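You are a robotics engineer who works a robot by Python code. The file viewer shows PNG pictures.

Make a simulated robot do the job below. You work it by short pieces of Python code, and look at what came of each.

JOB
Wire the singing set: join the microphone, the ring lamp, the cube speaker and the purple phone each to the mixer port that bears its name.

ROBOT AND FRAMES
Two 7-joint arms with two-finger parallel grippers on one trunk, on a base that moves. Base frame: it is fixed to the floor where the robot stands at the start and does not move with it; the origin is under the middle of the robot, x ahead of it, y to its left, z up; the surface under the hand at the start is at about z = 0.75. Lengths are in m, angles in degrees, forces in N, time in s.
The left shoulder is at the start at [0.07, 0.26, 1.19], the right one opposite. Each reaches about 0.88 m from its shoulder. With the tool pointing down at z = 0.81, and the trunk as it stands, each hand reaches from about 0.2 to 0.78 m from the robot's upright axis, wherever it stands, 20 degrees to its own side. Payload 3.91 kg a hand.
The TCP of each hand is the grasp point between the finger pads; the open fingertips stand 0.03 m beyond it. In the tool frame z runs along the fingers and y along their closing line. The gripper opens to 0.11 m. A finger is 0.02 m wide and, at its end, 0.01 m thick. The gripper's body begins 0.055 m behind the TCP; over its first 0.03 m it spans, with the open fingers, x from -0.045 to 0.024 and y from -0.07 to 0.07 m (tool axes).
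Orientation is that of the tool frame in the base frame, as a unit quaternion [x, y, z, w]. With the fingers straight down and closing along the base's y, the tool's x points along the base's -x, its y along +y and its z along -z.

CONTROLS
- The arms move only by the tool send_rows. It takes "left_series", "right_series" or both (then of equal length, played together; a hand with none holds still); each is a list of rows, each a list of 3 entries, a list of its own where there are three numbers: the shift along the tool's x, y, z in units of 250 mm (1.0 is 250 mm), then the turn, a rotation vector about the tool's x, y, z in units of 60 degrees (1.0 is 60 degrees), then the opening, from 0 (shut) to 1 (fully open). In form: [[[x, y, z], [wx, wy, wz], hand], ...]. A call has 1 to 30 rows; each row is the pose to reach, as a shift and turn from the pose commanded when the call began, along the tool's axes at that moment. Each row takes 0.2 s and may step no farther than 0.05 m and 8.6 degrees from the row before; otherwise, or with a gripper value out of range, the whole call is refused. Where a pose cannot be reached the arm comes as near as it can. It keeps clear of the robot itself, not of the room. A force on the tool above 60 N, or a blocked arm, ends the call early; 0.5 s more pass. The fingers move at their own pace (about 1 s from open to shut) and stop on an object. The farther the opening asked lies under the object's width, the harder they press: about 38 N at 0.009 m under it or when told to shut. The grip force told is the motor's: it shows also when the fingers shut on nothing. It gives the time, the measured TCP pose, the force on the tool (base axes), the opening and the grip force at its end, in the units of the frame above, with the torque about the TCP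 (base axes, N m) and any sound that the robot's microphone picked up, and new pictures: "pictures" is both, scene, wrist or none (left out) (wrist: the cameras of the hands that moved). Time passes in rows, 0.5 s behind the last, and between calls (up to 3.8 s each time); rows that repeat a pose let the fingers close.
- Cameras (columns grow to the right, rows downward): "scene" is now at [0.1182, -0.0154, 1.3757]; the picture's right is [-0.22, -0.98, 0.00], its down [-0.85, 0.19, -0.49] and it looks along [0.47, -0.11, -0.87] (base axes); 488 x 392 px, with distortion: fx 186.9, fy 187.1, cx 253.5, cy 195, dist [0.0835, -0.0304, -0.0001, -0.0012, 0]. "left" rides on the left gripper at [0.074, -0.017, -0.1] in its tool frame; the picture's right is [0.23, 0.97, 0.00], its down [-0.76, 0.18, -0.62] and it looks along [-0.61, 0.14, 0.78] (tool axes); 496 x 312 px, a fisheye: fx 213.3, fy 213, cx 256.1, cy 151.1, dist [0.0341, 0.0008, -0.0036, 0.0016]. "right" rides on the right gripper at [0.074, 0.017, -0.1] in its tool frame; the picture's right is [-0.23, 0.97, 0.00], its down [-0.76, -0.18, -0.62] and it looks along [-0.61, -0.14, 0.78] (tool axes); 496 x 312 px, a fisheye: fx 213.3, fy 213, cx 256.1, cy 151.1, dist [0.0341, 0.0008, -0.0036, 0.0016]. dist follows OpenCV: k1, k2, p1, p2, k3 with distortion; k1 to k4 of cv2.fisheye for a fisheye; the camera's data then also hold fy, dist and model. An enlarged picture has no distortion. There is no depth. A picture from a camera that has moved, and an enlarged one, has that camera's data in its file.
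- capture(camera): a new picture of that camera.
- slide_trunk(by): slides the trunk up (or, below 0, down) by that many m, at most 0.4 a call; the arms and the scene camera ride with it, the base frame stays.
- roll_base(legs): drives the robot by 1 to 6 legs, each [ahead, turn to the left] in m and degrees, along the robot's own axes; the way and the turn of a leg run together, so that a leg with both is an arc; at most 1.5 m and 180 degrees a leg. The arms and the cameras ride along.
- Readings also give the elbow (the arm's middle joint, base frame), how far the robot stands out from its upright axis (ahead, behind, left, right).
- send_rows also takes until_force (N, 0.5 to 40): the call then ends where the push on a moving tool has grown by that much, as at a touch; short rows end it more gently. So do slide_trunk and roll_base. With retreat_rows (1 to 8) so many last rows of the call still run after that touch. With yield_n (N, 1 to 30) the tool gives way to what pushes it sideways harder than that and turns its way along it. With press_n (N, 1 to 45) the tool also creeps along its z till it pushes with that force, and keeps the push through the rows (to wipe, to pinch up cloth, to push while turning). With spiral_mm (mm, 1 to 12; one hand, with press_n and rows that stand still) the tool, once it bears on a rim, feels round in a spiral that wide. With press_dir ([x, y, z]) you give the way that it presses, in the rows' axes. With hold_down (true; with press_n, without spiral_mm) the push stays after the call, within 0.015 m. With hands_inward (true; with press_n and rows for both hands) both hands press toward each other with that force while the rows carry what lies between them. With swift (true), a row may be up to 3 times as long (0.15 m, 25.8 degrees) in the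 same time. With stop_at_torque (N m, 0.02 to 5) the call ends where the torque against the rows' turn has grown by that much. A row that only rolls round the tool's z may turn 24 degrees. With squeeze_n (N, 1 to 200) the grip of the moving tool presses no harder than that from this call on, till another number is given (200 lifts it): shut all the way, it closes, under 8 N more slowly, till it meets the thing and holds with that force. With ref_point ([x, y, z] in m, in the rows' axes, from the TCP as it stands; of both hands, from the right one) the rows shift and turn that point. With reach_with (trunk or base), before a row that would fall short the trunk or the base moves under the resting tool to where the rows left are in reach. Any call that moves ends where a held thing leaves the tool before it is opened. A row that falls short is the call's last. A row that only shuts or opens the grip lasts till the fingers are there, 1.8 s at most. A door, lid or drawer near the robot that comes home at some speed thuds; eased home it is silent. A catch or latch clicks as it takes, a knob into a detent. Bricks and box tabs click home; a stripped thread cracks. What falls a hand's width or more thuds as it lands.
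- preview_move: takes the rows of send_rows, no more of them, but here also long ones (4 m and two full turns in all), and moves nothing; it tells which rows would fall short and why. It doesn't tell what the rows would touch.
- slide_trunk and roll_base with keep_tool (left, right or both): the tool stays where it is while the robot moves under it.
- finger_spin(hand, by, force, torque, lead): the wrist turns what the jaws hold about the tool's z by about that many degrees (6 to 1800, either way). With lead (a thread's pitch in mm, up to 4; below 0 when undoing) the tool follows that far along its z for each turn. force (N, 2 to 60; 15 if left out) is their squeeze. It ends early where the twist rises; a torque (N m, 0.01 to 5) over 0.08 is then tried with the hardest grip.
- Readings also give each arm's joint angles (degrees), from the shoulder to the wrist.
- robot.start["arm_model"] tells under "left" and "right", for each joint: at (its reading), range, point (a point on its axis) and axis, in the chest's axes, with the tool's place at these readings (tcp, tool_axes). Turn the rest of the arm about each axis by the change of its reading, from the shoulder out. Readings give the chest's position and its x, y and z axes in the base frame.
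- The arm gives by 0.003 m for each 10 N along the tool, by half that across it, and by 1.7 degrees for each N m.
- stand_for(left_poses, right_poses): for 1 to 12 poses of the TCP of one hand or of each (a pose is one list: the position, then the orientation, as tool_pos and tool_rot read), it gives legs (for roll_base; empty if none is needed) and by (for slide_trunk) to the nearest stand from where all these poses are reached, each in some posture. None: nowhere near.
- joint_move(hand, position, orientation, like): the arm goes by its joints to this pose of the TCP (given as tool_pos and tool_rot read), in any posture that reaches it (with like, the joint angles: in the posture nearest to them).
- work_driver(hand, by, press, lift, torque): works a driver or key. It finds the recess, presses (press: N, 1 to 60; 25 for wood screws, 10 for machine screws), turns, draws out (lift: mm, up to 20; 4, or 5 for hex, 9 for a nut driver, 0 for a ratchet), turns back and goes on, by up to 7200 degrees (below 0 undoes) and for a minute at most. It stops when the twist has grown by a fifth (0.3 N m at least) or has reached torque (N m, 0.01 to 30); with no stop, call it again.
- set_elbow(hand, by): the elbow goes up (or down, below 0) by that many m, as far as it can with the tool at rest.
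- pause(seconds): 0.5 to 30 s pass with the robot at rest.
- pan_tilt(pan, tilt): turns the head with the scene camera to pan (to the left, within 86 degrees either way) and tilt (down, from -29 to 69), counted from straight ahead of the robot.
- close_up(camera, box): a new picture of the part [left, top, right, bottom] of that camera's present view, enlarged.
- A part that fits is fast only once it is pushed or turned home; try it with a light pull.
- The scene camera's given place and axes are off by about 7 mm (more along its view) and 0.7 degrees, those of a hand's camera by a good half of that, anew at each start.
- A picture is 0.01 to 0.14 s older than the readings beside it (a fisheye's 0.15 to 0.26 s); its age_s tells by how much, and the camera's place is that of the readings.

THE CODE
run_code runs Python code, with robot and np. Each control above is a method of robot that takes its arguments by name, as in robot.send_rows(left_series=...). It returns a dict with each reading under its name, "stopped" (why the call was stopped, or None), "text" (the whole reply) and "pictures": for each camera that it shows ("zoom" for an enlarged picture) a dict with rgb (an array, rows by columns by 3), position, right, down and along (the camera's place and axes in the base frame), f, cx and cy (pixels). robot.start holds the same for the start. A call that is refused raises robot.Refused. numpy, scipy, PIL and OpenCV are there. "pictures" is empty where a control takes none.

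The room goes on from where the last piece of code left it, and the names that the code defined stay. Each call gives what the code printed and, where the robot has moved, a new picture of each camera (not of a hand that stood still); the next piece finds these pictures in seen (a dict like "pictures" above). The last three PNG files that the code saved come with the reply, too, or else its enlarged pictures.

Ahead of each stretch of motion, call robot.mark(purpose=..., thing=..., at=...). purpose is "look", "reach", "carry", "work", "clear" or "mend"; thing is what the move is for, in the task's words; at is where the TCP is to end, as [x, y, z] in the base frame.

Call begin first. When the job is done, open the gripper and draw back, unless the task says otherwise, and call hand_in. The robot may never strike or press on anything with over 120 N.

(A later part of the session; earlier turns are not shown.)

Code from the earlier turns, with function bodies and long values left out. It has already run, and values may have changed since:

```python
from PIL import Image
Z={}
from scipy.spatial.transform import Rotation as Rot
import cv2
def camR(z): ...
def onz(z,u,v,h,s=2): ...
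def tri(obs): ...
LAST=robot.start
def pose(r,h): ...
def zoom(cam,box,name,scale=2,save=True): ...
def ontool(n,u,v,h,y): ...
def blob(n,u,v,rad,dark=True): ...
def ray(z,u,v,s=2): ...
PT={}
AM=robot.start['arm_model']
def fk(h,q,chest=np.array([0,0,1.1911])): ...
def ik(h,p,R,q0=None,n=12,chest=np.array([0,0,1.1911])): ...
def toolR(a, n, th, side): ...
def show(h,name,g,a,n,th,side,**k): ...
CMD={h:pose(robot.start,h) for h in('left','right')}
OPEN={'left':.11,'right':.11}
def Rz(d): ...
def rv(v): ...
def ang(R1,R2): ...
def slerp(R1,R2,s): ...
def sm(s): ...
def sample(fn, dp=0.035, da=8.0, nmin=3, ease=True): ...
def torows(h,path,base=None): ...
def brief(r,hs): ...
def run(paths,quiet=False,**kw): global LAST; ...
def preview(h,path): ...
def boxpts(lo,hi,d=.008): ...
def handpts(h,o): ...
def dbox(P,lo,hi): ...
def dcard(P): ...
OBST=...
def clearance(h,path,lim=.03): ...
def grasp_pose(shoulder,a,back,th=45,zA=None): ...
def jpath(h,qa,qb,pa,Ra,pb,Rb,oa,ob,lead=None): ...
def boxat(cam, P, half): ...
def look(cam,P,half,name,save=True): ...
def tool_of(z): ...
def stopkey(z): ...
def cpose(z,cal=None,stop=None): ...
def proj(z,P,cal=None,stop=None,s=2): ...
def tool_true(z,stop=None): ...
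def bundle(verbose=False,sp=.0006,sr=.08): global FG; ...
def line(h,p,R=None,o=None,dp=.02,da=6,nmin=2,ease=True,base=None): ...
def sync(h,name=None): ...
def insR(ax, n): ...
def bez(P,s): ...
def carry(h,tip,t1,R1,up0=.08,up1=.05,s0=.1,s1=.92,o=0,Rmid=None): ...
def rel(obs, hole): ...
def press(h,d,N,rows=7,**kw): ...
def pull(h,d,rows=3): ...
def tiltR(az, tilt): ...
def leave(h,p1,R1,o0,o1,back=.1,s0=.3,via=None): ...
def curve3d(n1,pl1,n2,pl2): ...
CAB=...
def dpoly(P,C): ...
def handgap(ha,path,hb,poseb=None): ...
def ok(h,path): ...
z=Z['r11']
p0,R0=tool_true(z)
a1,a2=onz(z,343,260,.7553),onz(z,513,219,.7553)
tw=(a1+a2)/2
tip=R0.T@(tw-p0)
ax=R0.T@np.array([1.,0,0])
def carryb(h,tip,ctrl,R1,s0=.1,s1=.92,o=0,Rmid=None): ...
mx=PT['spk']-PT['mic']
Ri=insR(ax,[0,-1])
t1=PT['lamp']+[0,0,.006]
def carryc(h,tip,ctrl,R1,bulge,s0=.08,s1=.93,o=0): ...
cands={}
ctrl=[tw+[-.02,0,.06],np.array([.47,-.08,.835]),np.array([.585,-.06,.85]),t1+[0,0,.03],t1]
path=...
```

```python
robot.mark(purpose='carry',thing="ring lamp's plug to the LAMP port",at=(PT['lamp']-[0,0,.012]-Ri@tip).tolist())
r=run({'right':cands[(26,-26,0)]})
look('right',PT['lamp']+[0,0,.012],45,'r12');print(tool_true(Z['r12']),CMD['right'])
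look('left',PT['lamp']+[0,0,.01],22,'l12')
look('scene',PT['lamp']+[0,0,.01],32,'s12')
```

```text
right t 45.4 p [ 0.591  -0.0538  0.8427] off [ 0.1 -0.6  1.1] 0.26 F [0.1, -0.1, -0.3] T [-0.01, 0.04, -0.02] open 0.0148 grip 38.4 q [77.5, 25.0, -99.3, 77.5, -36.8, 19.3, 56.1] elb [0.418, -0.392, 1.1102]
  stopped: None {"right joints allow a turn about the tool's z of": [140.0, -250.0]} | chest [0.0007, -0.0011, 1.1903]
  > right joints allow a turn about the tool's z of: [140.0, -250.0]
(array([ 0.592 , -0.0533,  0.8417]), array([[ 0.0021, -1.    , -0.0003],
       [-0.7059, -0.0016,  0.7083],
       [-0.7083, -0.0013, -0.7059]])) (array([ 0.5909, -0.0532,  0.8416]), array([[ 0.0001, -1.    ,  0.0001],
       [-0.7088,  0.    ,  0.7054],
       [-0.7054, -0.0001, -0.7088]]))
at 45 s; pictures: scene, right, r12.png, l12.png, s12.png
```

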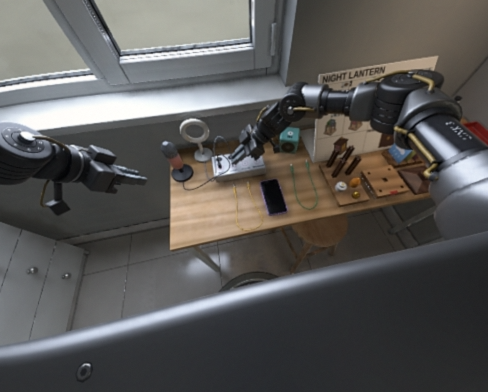

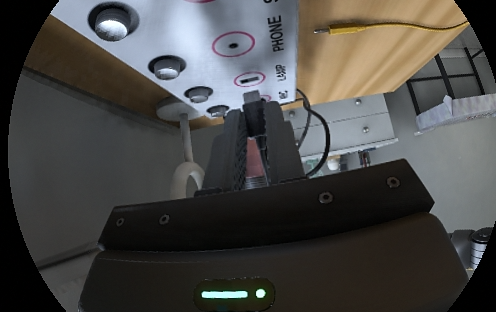

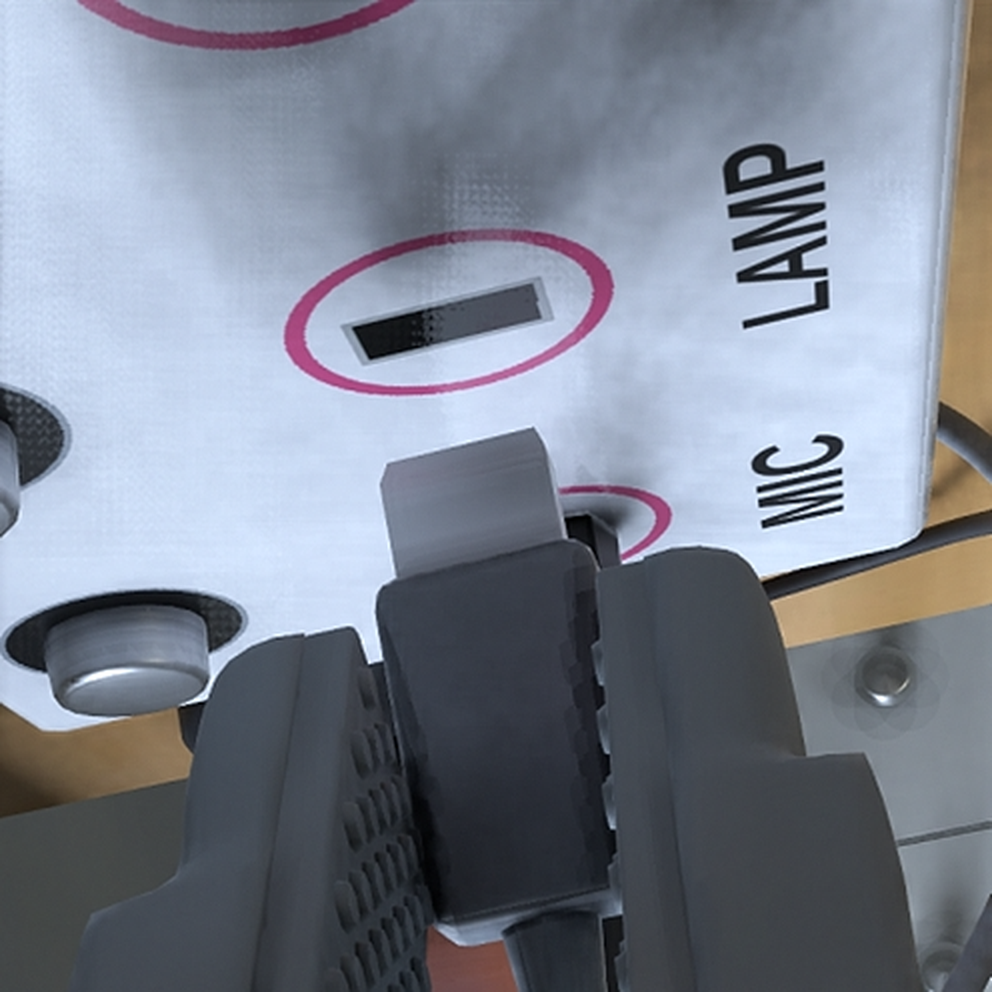

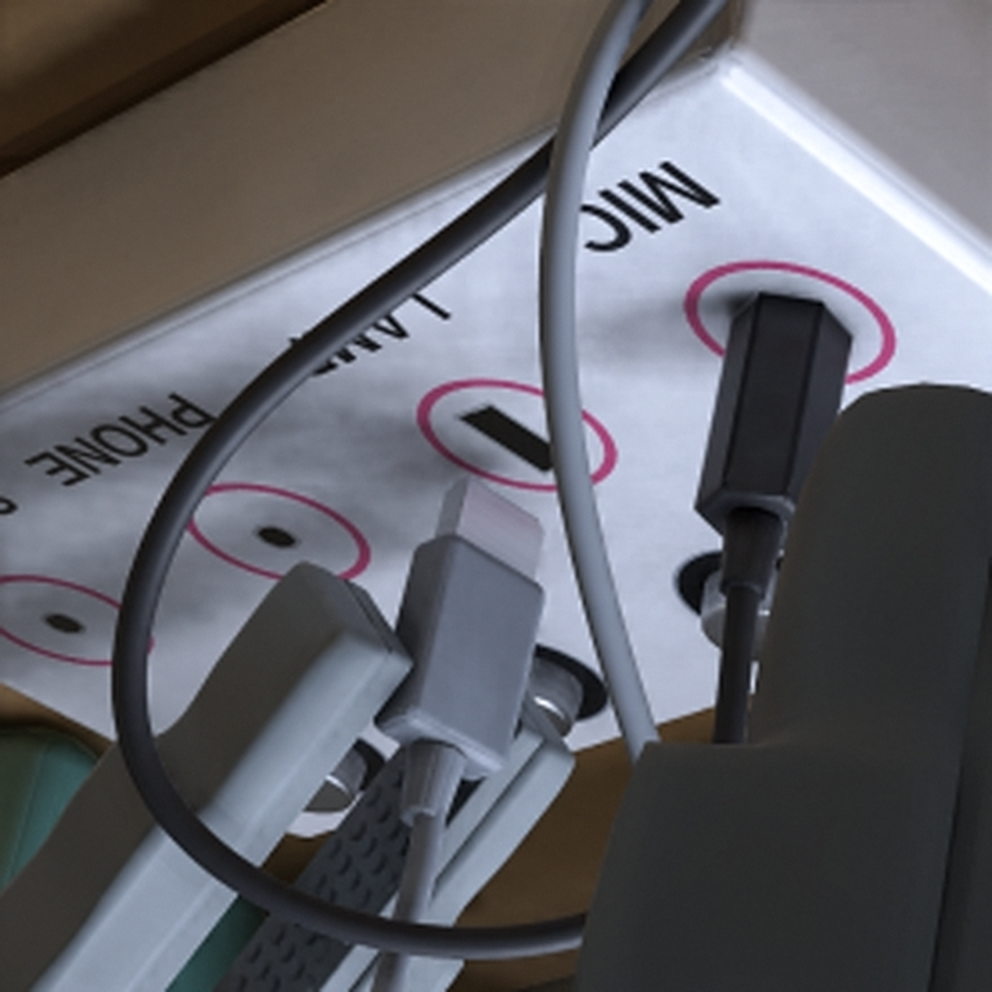

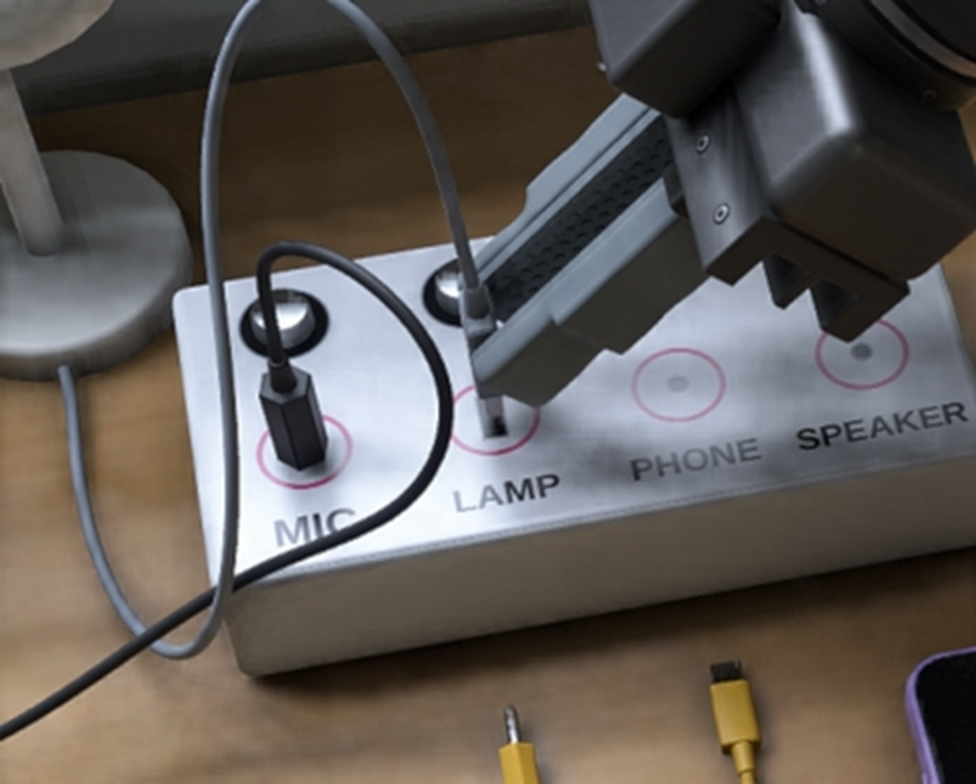

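```python
H=PT['lamp']
z=Z['r12'];print([np.round((onz(z,u,v,H[2])-H)*1000,1) for u,v in((351,328),(534,283),(542,316),(369,360))])
t=rel([('r12',(449,322),(459.5,446)),('s12',(494.5,418),(492,404))],H)
t=rel([('r12',(449,322),(387,464)),('l12',(516,435),(524,528))],H)
p,R=tool_true(z);print('predicted',(p+R@tip-H)*1000)
def overlay(n,H,hp,P,name,crop=None):
    z=Z[n];d=proj(z,H)-np.array(hp);im=np.array(Image.fromarray(z['rgb']).resize((z['rgb'].shape[1]*2,z['rgb'].shape[0]*2),Image.LANCZOS))
    c=np.array(hp).astype(int);w=crop or 150;x0,y0=max(c[0]-w,0),max(c[1]-w,0)
    sub=cv2.resize(im[y0:c[1]+w,x0:c[0]+w],None,fx=450/w,fy=450/w,interpolation=cv2.INTER_CUBIC);k=450/w
    for L in P:
        q=((proj(z,np.array(L))-d-[x0,y0]+.5)*k-.5)
        cv2.polylines(sub,[np.round(q*16).astype(np.int32)],False,(0,255,0),1,cv2.LINE_AA,4)
    Image.fromarray(sub).save(name+'.png')
def rect(c,a,b): return [c+a+b,c+a-b,c-a-b,c-a+b,c+a+b]
T=H+np.array([.0003,0,.0075]);X=np.array([1.,0,0]);Y=np.array([0,1.,0]);U=np.array([0,0,1.])
M=[rect(T,.0052*X,.0015*Y),rect(T+.0015*U,.006*X,.00225*Y),rect(T+.0115*U,.006*X,.00225*Y),rect(T+.036*U,.0075*X,.00375*Y),rect(H,.0064*X,.0026*Y)]
overlay('r12',H,(449,322),M,'o1',300);overlay('l12',H,(516,435),M,'o2',340);overlay('s12',H,(494.5,418),M,'o3',130)
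```

```text
[array([  6.4, -10.1,   0. ]), array([ -6.3, -10.2,   0. ]), array([-6.1, -5.3,  0. ]), array([ 6.3, -5. ,  0. ])]
r12 hole off px [20.8 46.9]
s12 hole off px [-4.  -2.5]
rel mm [-0.23  0.3   8.13] [np.float64(1.4), np.float64(1.4)]
r12 hole off px [20.8 46.9]
l12 hole off px [11.2  5.2]
rel mm [ 5.62 -1.85  9.85] [np.float64(0.3), np.float64(0.3)]
predicted [1.1686 0.0581 6.2101]
at 45 s; pictures: o1.png, o2.png, o3.png
```

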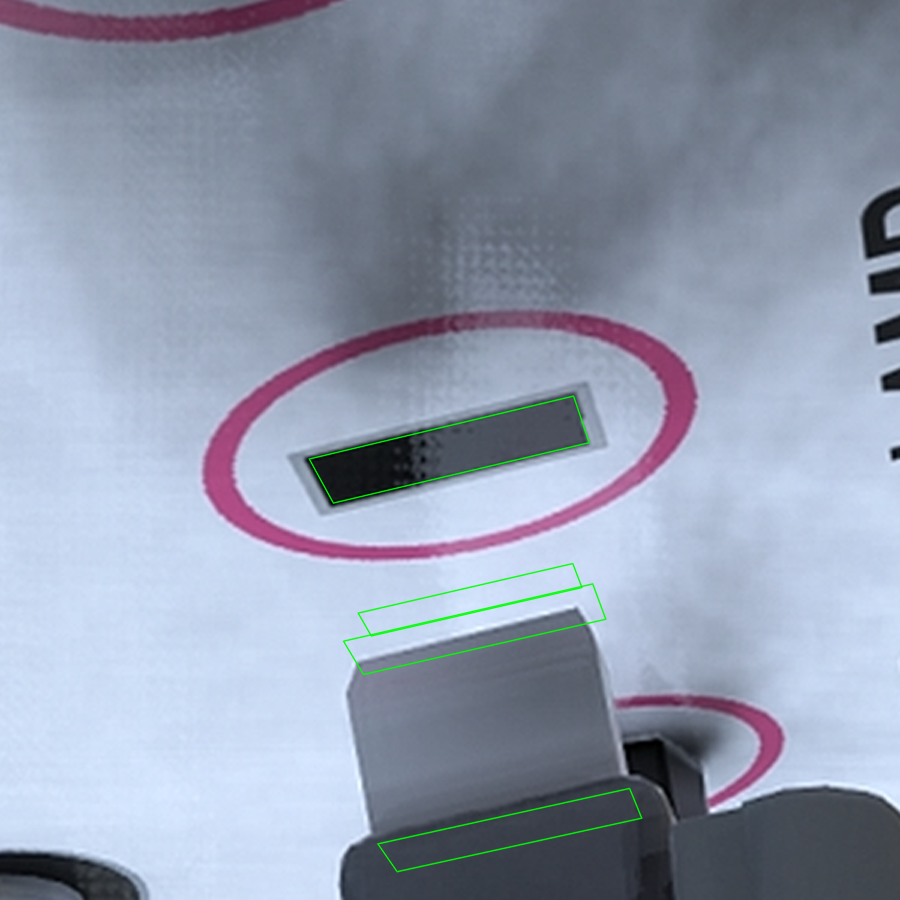

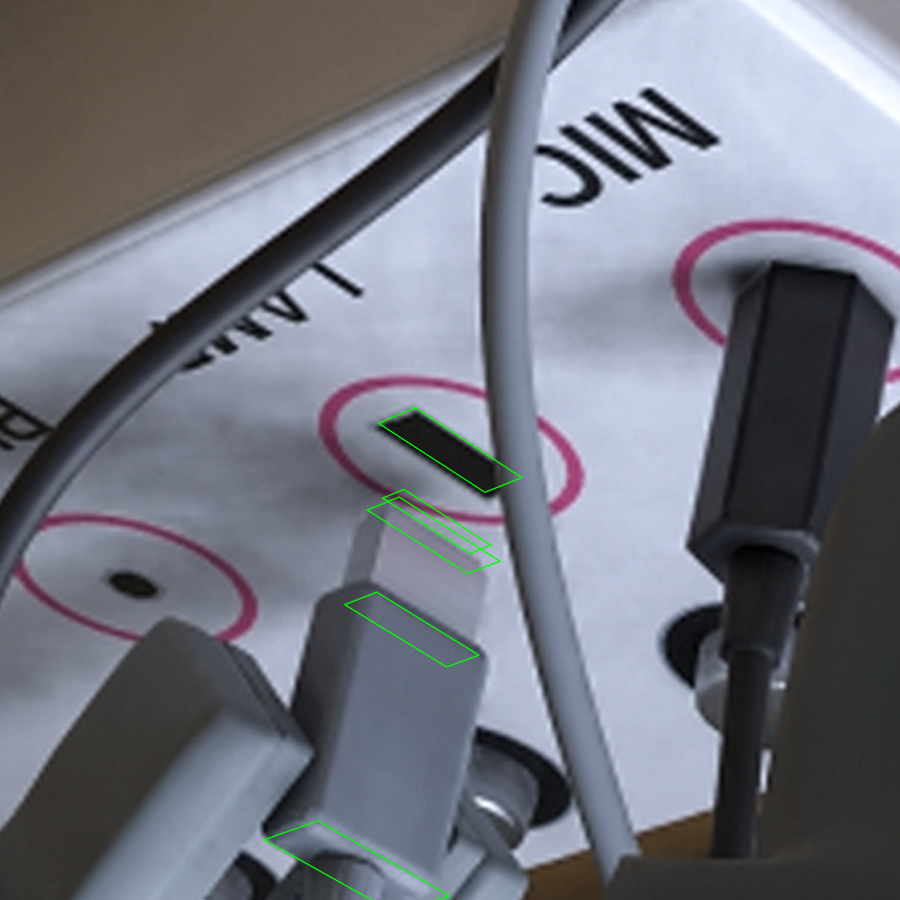

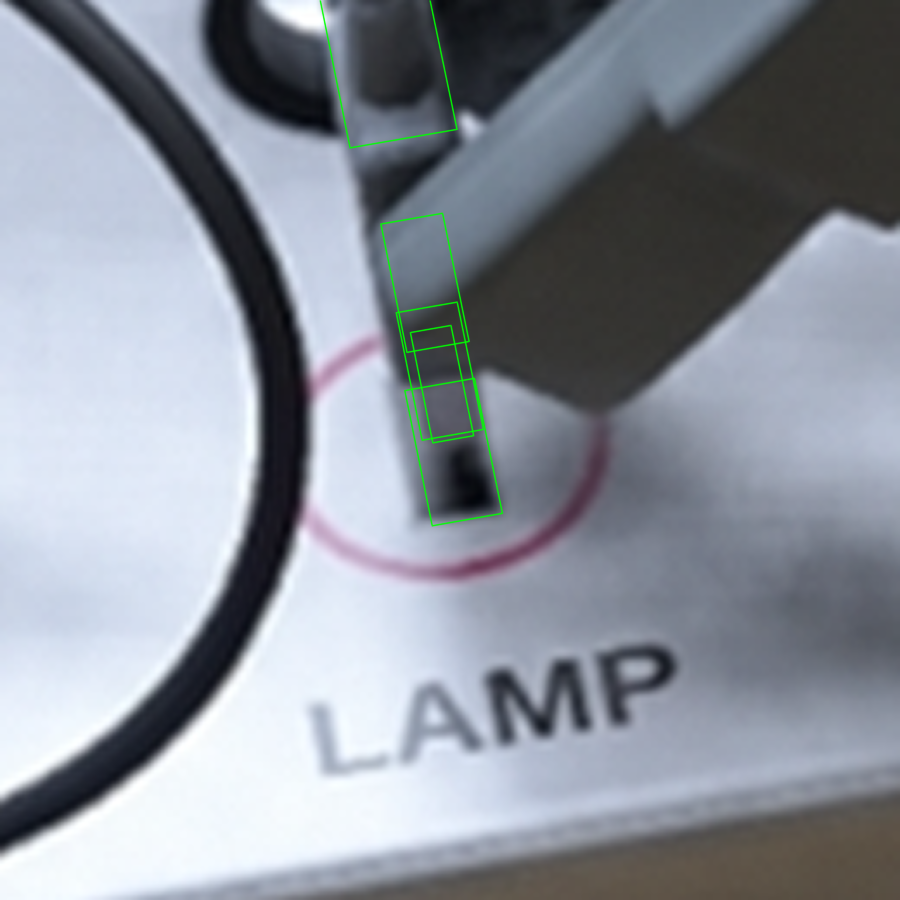

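```python
p,R=tool_true(Z['r12']);CMD['right']=(p,R);P_HOV=p.copy();GAP=.0098
robot.mark(purpose='work',thing="ring lamp's plug into the LAMP port",at=(p-[0,0,.021]).tolist())
d=np.array([-.00035,-.0001,0])
path=[(p+d*min(1,(i+1)/2)-[0,0,dz],R,0) for i,dz in enumerate([.002,.005,.008,.010,.012,.014,.016,.018,.02,.022])]
r=run({'right':path},until_force=8)
p,R=sync('right');print('depth',(P_HOV[2]-p[2]-GAP)*1000,(p-P_HOV)*1000)
look('right',PT['lamp']+[0,0,.008],40,'r13');look('left',PT['lamp']+[0,0,.01],22,'l13')
```

```text
right t 47.4 p [ 0.591  -0.0526  0.8318] off [0. 0. 0.] 0.0 F [0.1, -0.7, -0.2] T [-0.01, -0.01, 0.01] open 0.0148 grip 37.0 q [76.5, 24.7, -99.4, 76.6, -36.4, 19.2, 55.1] elb [0.4148, -0.3902, 1.1042]
  stopped: stopped in row 7 (right hand): the force on the tool changed by as much as was asked; the commanded pose now lies on the row's line, as far along as the tool got {"right joints allow a turn about the tool's z of": [140.0, -250.0], 'stopped in row 7 (right hand)': "the force on the tool changed by as much as was asked; the commanded pose now lies on the row's line, as far along as the tool got"} | chest [0.0006, -0.0008, 1.1902]
  > right joints allow a turn about the tool's z of: [140.0, -250.0]
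depth -0.7176750085190163 [-2.2451 -0.906  -9.0823]
at 47 s; pictures: scene, right, r13.png, l13.png
```

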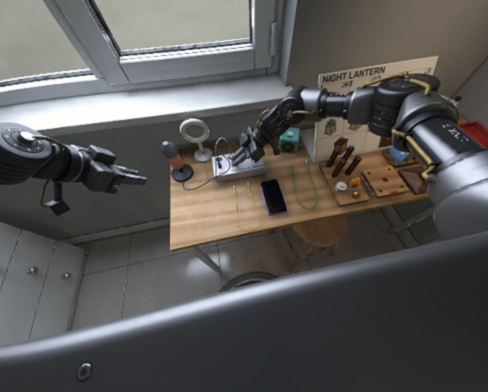

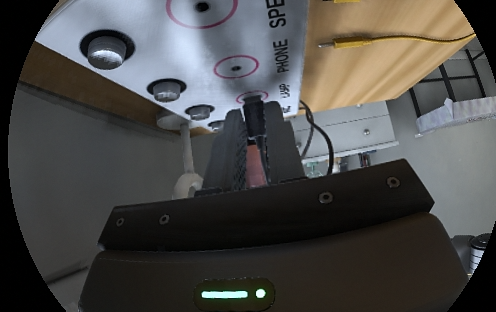

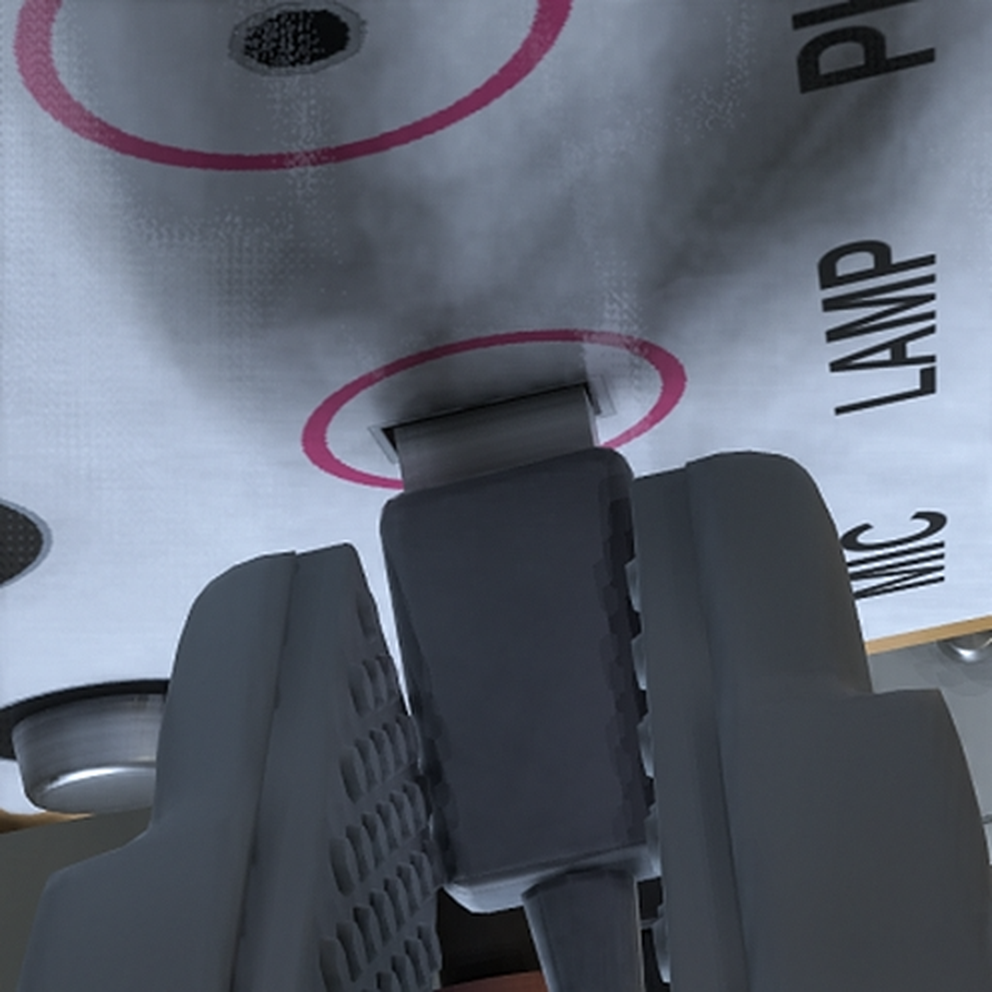

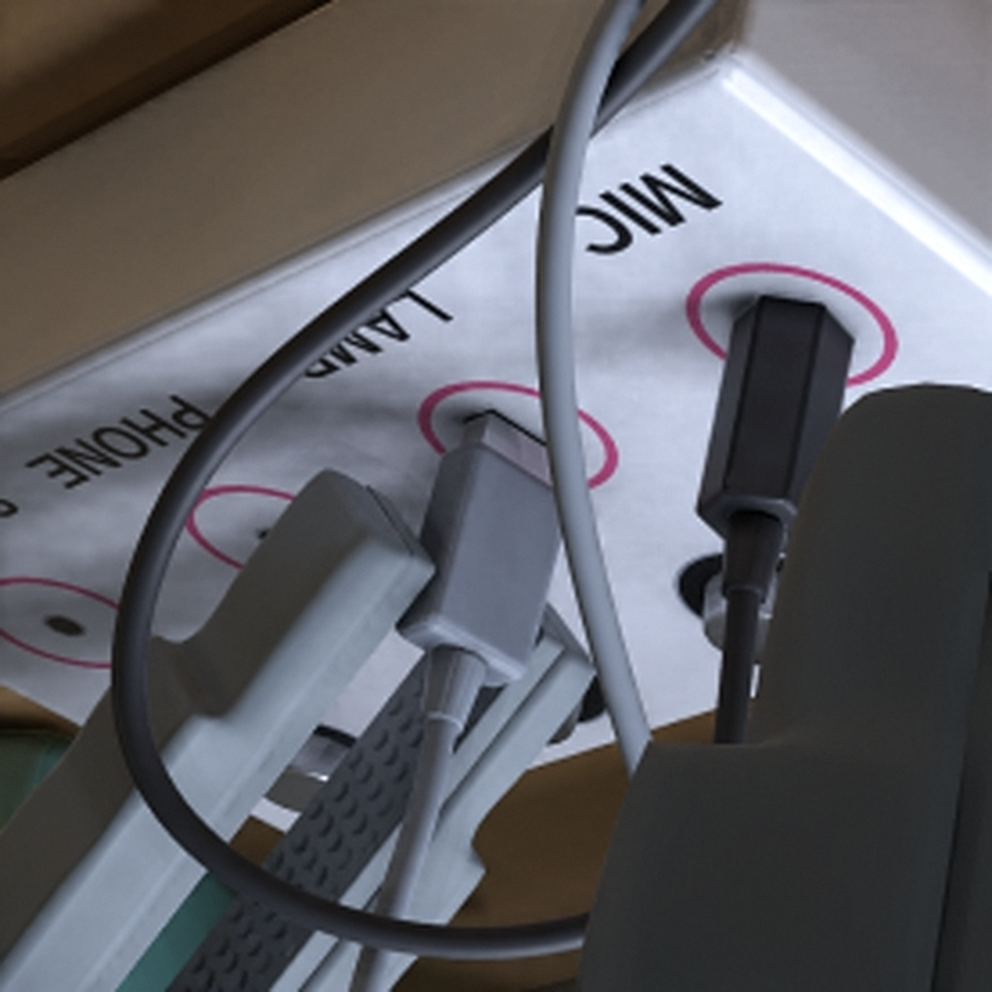

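```python
nv=np.array([0,-1.,0])
r=press('right',np.array([0,0,-1])-.05*nv,20,rows=6)
look('right',PT['lamp']+[0,0,.008],40,'r14');look('left',PT['lamp']+[0,0,.01],22,'l14')
```

```text
right t 48.8 p [ 0.5908 -0.0542  0.8272] off [0. 0. 0.] 0.0 F [-1.7, -2.5, 17.6] T [0.3, 0.09, 0.02] open 0.0148 grip 37.8 q [75.5, 24.4, -99.3, 75.0, -35.5, 20.3, 53.8] elb [0.4139, -0.3896, 1.0958]
  stopped: None {'left_mean force': [0.06, 0.01, 0.07], 'right_mean force': [-1.33, -2.36, 12.0], "right joints allow a turn about the tool's z of": [140.0, -250.0], 'heard': 'snap'} | chest [-0.0018, -0.0008, 1.1904]
  > left_mean force: [0.06, 0.01, 0.07]
  > right_mean force: [-1.33, -2.36, 12.0]
  > right joints allow a turn about the tool's z of: [140.0, -250.0]
  > heard: snap
at 49 s; pictures: scene, right, r14.png, l14.png
```

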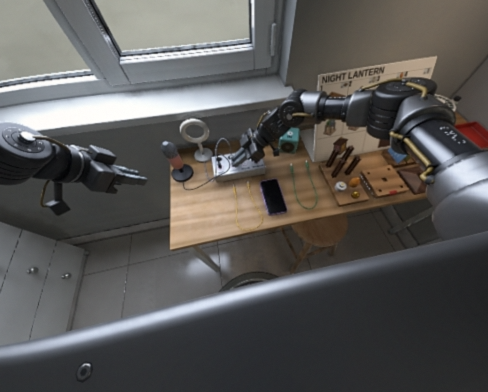

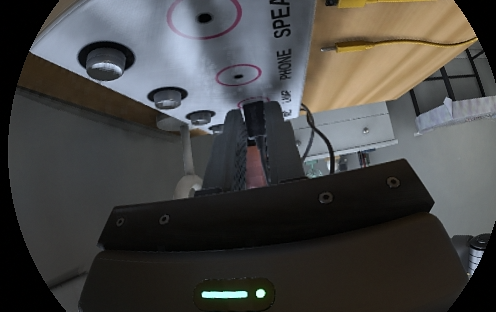

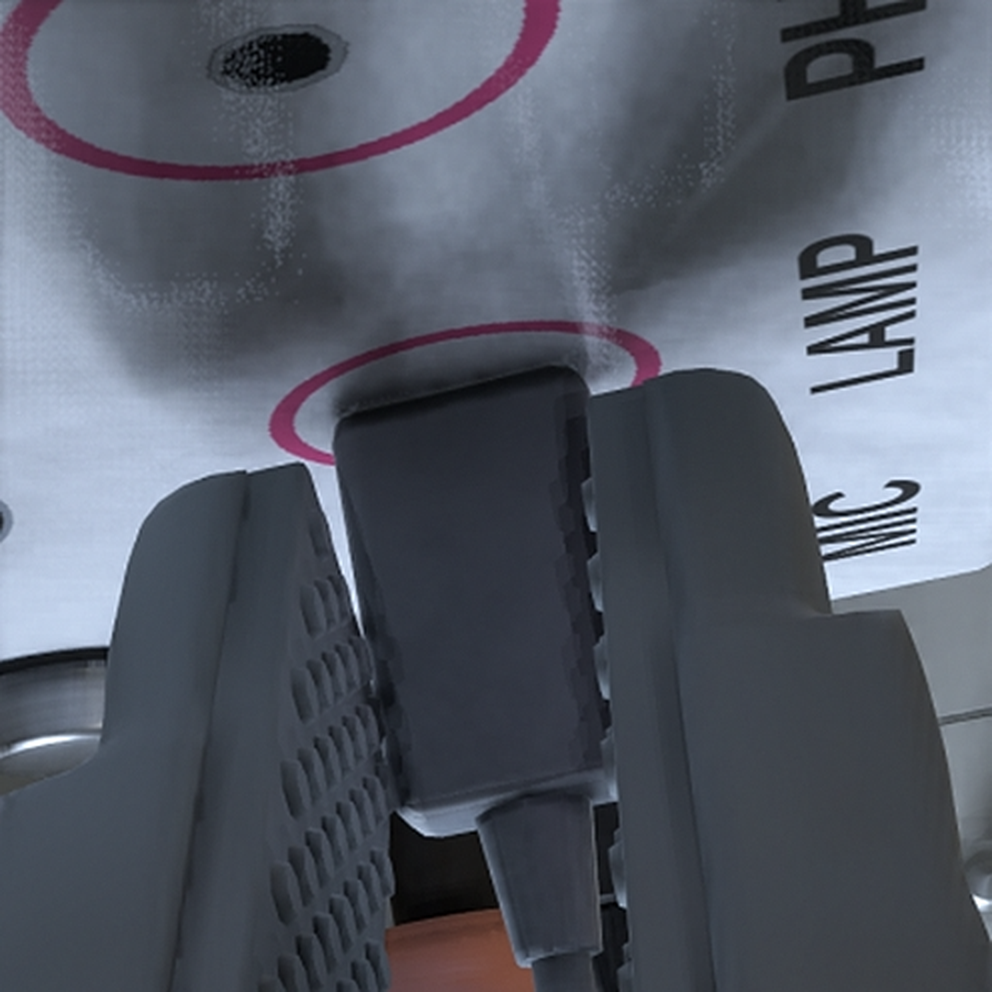

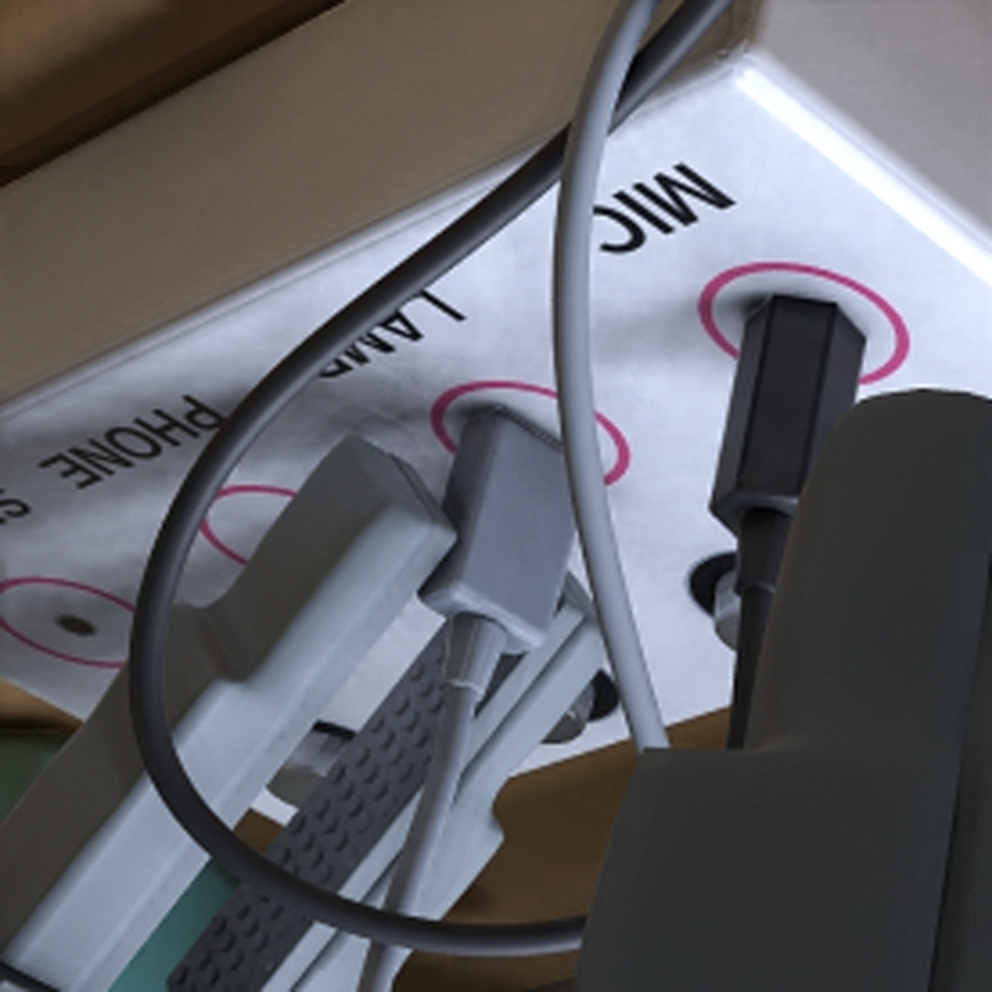

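```python
def check(h,u,F,extra=2.5):
    p,R=CMD[h];u=np.array(u,float);u/=np.linalg.norm(u);e=F*.00024
    ds=[e*.35,e*.7,e]+[e+.0005*(i+1) for i in range(9)]
    return run({h:[(p+u*x,R,OPEN[h]) for x in ds]},until_force=F+extra)
r=check('right',np.array([0,0,1])+.05*nv,18.3)
look('right',PT['lamp']+[0,0,.008],40,'r15')
```

```text
right t 51.4 p [ 0.591  -0.0537  0.8275] off [ 0.2  0.9 -8.6] 0.67 F [-0.8, -1.1, 4.1] T [0.08, 0.04, 0.01] open 0.0148 grip 38.4 q [75.9, 24.4, -99.3, 75.6, -36.3, 19.6, 54.4] elb [0.4158, -0.392, 1.0999]
  stopped: None {"right joints allow a turn about the tool's z of": [140.0, -250.0]} | chest [0.0005, -0.0001, 1.1898]
  > right joints allow a turn about the tool's z of: [140.0, -250.0]
at 51 s; pictures: scene, r15.png
```

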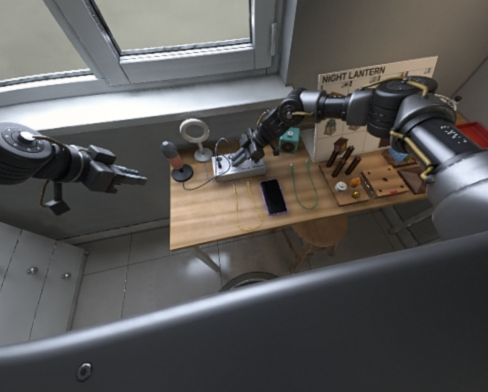

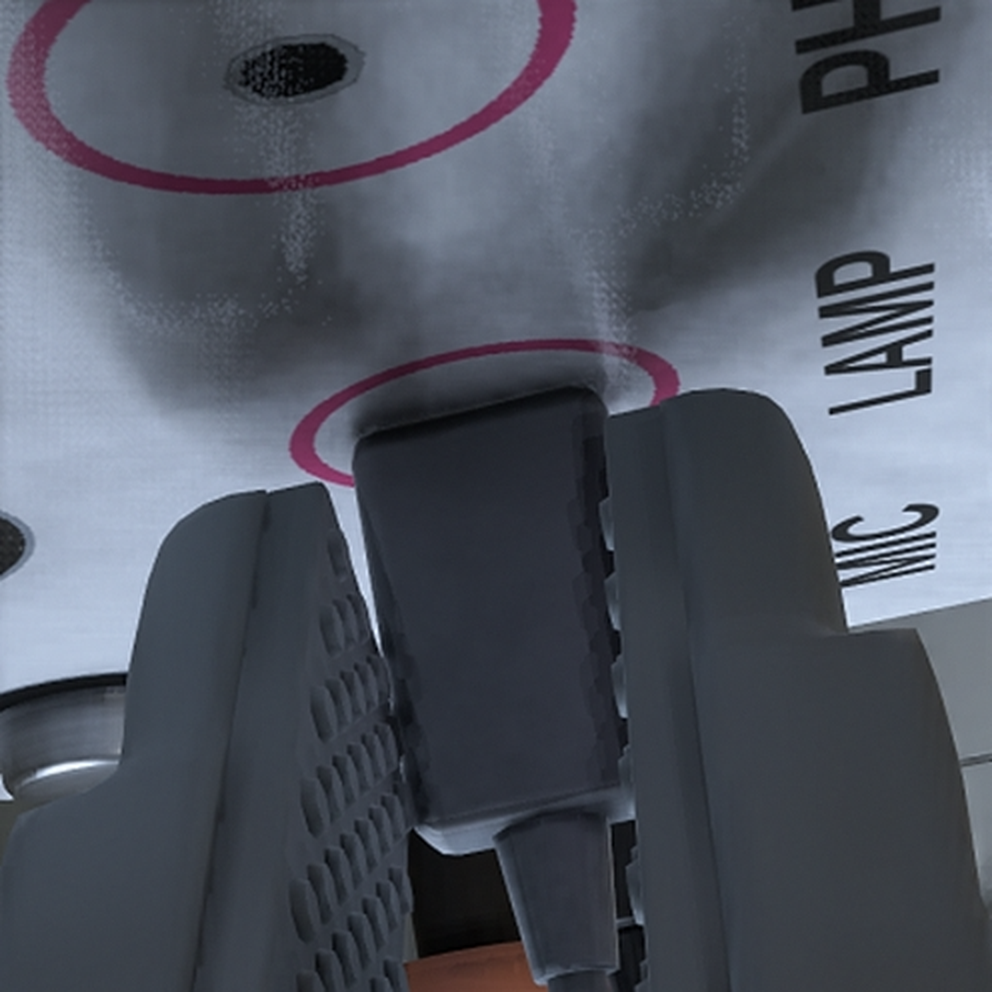

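```python
p,R=CMD['right']
r=run({'right':[(p+[0,0,x],R,0) for x in(.0012,.0022,.003,.0036,.0042,.0048,.0054,.006)]},until_force=6.5)
look('right',PT['lamp']+[0,0,.008],40,'r15')
```

```text
right t 53.3 p [ 0.592  -0.0526  0.8274] off [0. 0. 0.] 0.0 F [-1.9, -0.5, -1.4] T [-0.08, 0.02, 0.05] open 0.0148 grip 38.5 q [76.2, 24.2, -99.3, 75.6, -36.9, 19.3, 54.6] elb [0.4175, -0.388, 1.1011]
  stopped: stopped in row 7 (right hand): the force on the tool changed by as much as was asked; the commanded pose now lies on the row's line, as far along as the tool got {"right joints allow a turn about the tool's z of": [140.0, -250.0], 'stopped in row 7 (right hand)': "the force on the tool changed by as much as was asked; the commanded pose now lies on the row's line, as far along as the tool got"} | chest [-0.0003, 0.0006, 1.1895]
  > right joints allow a turn about the tool's z of: [140.0, -250.0]
at 53 s; pictures: scene, r15.png
```

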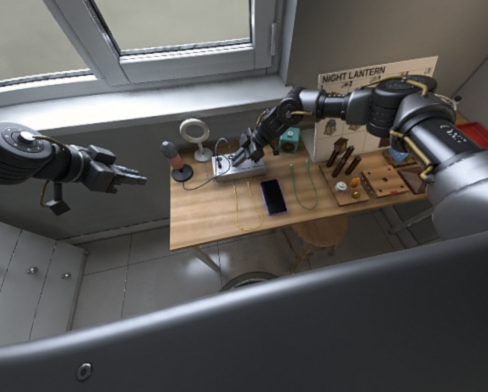

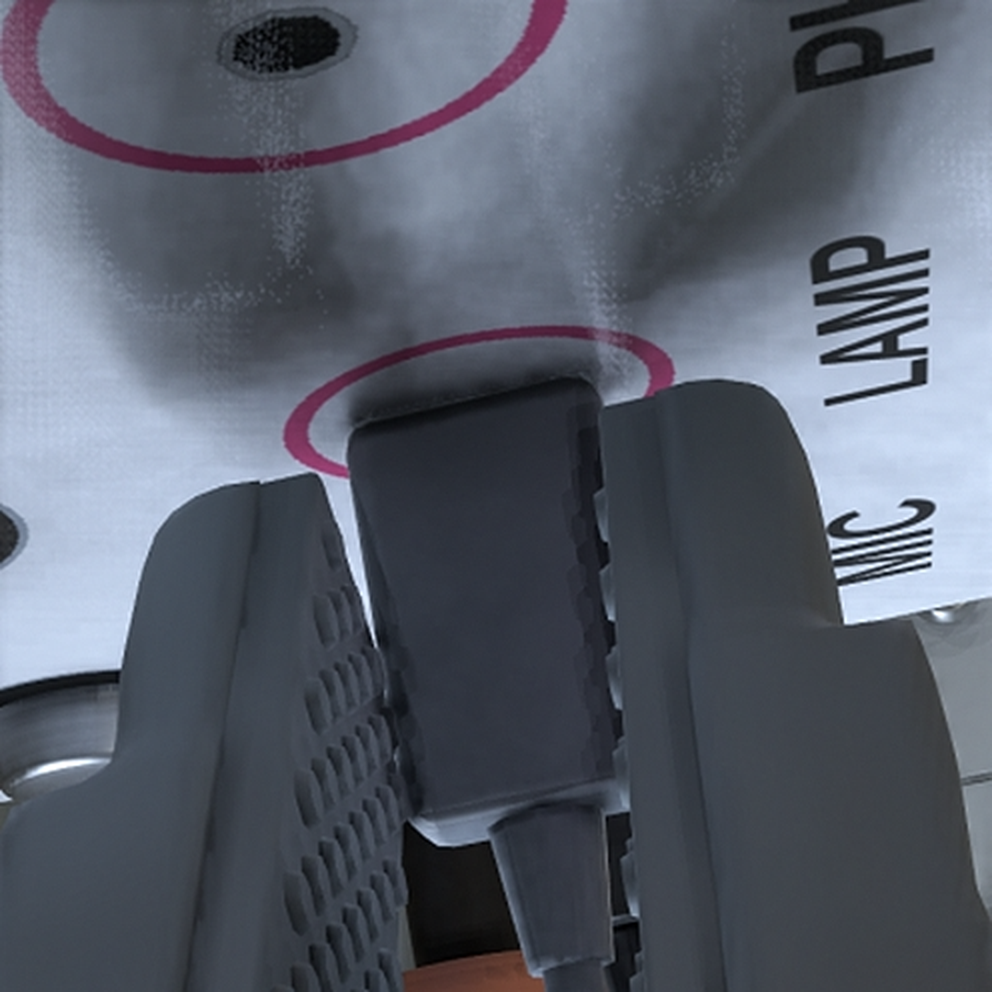

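```python
OBST['table']=lambda P:dbox(P,[.329,-1.5,.7],[.77,.222,.75])
OBST['lampplug']=lambda P:dbox(P,[.583,-.033,.79],[.599,-.025,.83])
g1a=PT['g1_tip']-PT['g1_back'];g1a[2]=0;g1a/=np.linalg.norm(g1a);print(g1a,np.linalg.norm(PT['g1_tip']-PT['g1_back']))
z=Z['r_spk'];print(onz(z,455,468,.758),onz(z,451,378,.758))
pg,Rg=grasp_pose(PT['g1_tip']-g1a*.0135,g1a,.0172,zA=.7505);ph=pg+[-.004,0,.03]
p,R=CMD['right']
def reach(h,ph,Rg,o0,o1,back,via,bulge=(0,0,0),s0=.15,s1=.9):
    p,R=CMD[h]
    def f(s):
        u=np.clip((s-s0)/(s1-s0),0,1);u=.5*u+.5*sm(u)
        return bez([p,p-R[:,2]*back]+via+[ph],s),rv(np.radians(bulge)*4*u*(1-u))@slerp(R,Rg,u),o0+(o1-o0)*sm((s-.4)/.5)
    return sample(f,dp=.025,da=7.5)
for b in((0,0,0),(15,-15,0),(0,-20,0)):
    path=[(p,R,.024)]*3+reach('right',ph,Rg,.024,.026,.1,[ph+[-.02,0,.08]],b);cands[b]=path
    print(b,len(path),ok('right',path+[(pg,Rg,.026)])[:170]);clearance('right',path[5:],.04)
```

```text
[ 0.9876 -0.1567  0.    ] 0.0483704988069352
[ 0.563  -0.2664  0.758 ] [ 0.5371 -0.2613  0.758 ]
(0, 0, 0) 23 every row is in reach
clearance {('fing', 'mixer'): (0.0374, 0), ('fing', 'knobs'): (0.0285, 0), ('fing', 'lampplug'): (0.0374, 0), ('fing', 'table'): (0.0305, 17)}
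(15, -15, 0) 24 every row is in reach
clearance {('fing', 'mixer'): (0.0371, 0), ('fing', 'knobs'): (0.0288, 0), ('fing', 'lampplug'): (0.0372, 0), ('fing', 'table'): (0.0305, 18)}
(0, -20, 0) 24 every row is in reach
clearance {('fing', 'mixer'): (0.0361, 0), ('fing', 'knobs'): (0.0274, 0), ('fing', 'lampplug'): (0.035, 0), ('fing', 'table'): (0.0305, 18)}
at 53 s; pictures: scene
```

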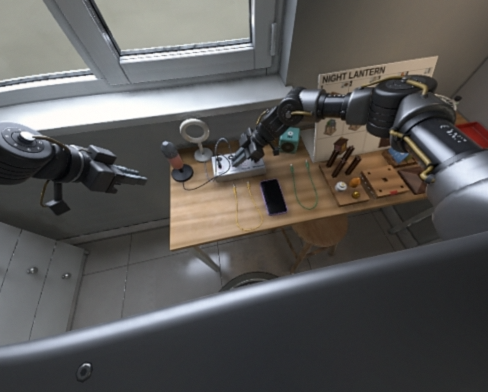

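```python
def sim(h,path,q=None):
    q=np.array(LAST[h+'_joint angles'] if q is None else q,float);lim=np.array(AM[h]['range']);out=[]
    for p,R,o in path:
        for it in range(12):
            P,Rr,pts,axs=fk(h,q);e=np.r_[p-P,.2*Rot.from_matrix(R@Rr.T).as_rotvec()];J=np.vstack([np.cross(axs,P-pts).T,.2*axs.T])
            dq=J.T@np.linalg.solve(J@J.T+1e-4*np.eye(6),e);q=np.clip(q+np.degrees(dq*min(1,.1/np.abs(dq).max())),lim[:,0],lim[:,1])
        out.append((q.copy(),pts[3],np.linalg.norm(e)))
    return out
for b in((0,0,0),(15,-15,0),(0,-20,0)):
    o=sim('right',cands[b]);print(b,[np.round(x[0]) for x in o[8::5]],o[-1])
```

```text
(0, 0, 0) [array([  89.,   33., -107.,   91.,  -46.,   11.,   43.]), array([  97.,   32., -116.,  107.,  -53.,  -12.,   29.]), array([  97.,   28., -127.,  119.,  -59.,  -44.,   19.])] (array([  90.2964,   27.6896, -134.5418,  116.9705,  -50.7899,  -63.2235,    2.692 ]), array([ 0.4152, -0.4164,  1.1713]), np.float64(1.5897448473909149e-13))
(15, -15, 0) [array([  82.,   40., -103.,   96.,  -34.,    7.,   37.]), array([  86.,   46., -109.,  114.,  -33.,  -25.,   13.]), array([  89.,   40., -118.,  122.,  -46.,  -54.,    4.]), array([  86.,   32., -127.,  117.,  -54.,  -64.,   -2.])] (array([  86.2688,   31.5362, -127.1152,  116.7985,  -54.0241,  -64.4452,   -1.7045]), array([ 0.4033, -0.437 ,  1.1508]), np.float64(5.195012339797045e-13))
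(0, -20, 0) [array([  85.,   36., -104.,   96.,  -39.,    3.,   43.]), array([  91.,   38., -112.,  113.,  -43.,  -29.,   29.]), array([  93.,   31., -123.,  122.,  -59.,  -56.,   25.]), array([  89.,   29., -132.,  117.,  -52.,  -64.,    1.])] (array([  88.8634,   29.1828, -131.822 ,  116.9062,  -52.0232,  -63.6731,    1.0575]), array([ 0.411 , -0.4245,  1.1638]), np.float64(2.416504628851735e-13))
at 53 s; pictures: none, as the robot has not moved
```

```python
path=cands[(15,-15,0)]
robot.mark(purpose='clear',thing="ring lamp's plug",at=path[8][0].tolist())
r=run({'right':path[:3]},quiet=True) if False else None
robot.mark(purpose='reach',thing="green lead's first plug (for the cube speaker)",at=pg.tolist())
r=run({'right':path})
look('right',[.552,-.264,.754],45,'r16');print(tool_true(Z['r16']),CMD['right'])
zoom('scene',[155,110,335,254],'s16');look('right',[.55,-.34,.78],70,'r16b')
```

```text
right t 59.0 p [ 0.5262 -0.2615  0.8075] off [-2.6 -0.1 -1. ] 0.3 F [-0.3, -0.1, 0.3] T [0.0, 0.0, -0.04] open 0.0257 grip 0.0 q [85.6, 32.0, -125.6, 117.3, -56.1, -64.7, -0.6] elb [0.4027, -0.4409, 1.1452]
  stopped: None {"right joints allow a turn about the tool's z of": [360.0, -180.0]} | chest [0.0005, -0.0004, 1.1891]
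  > right joints allow a turn about the tool's z of: [360.0, -180.0]
(array([ 0.5261, -0.262 ,  0.8072]), array([[ 0.6984, -0.1599,  0.6977],
       [-0.1162, -0.9871, -0.11  ],
       [ 0.7063, -0.0043, -0.7079]])) (array([ 0.5288, -0.2614,  0.8085]), array([[ 0.6984, -0.1567,  0.6984],
       [-0.1108, -0.9876, -0.1108],
       [ 0.7071,  0.    , -0.7071]]))
at 59 s; pictures: scene, right, r16.png, s16.png, r16b.png
```

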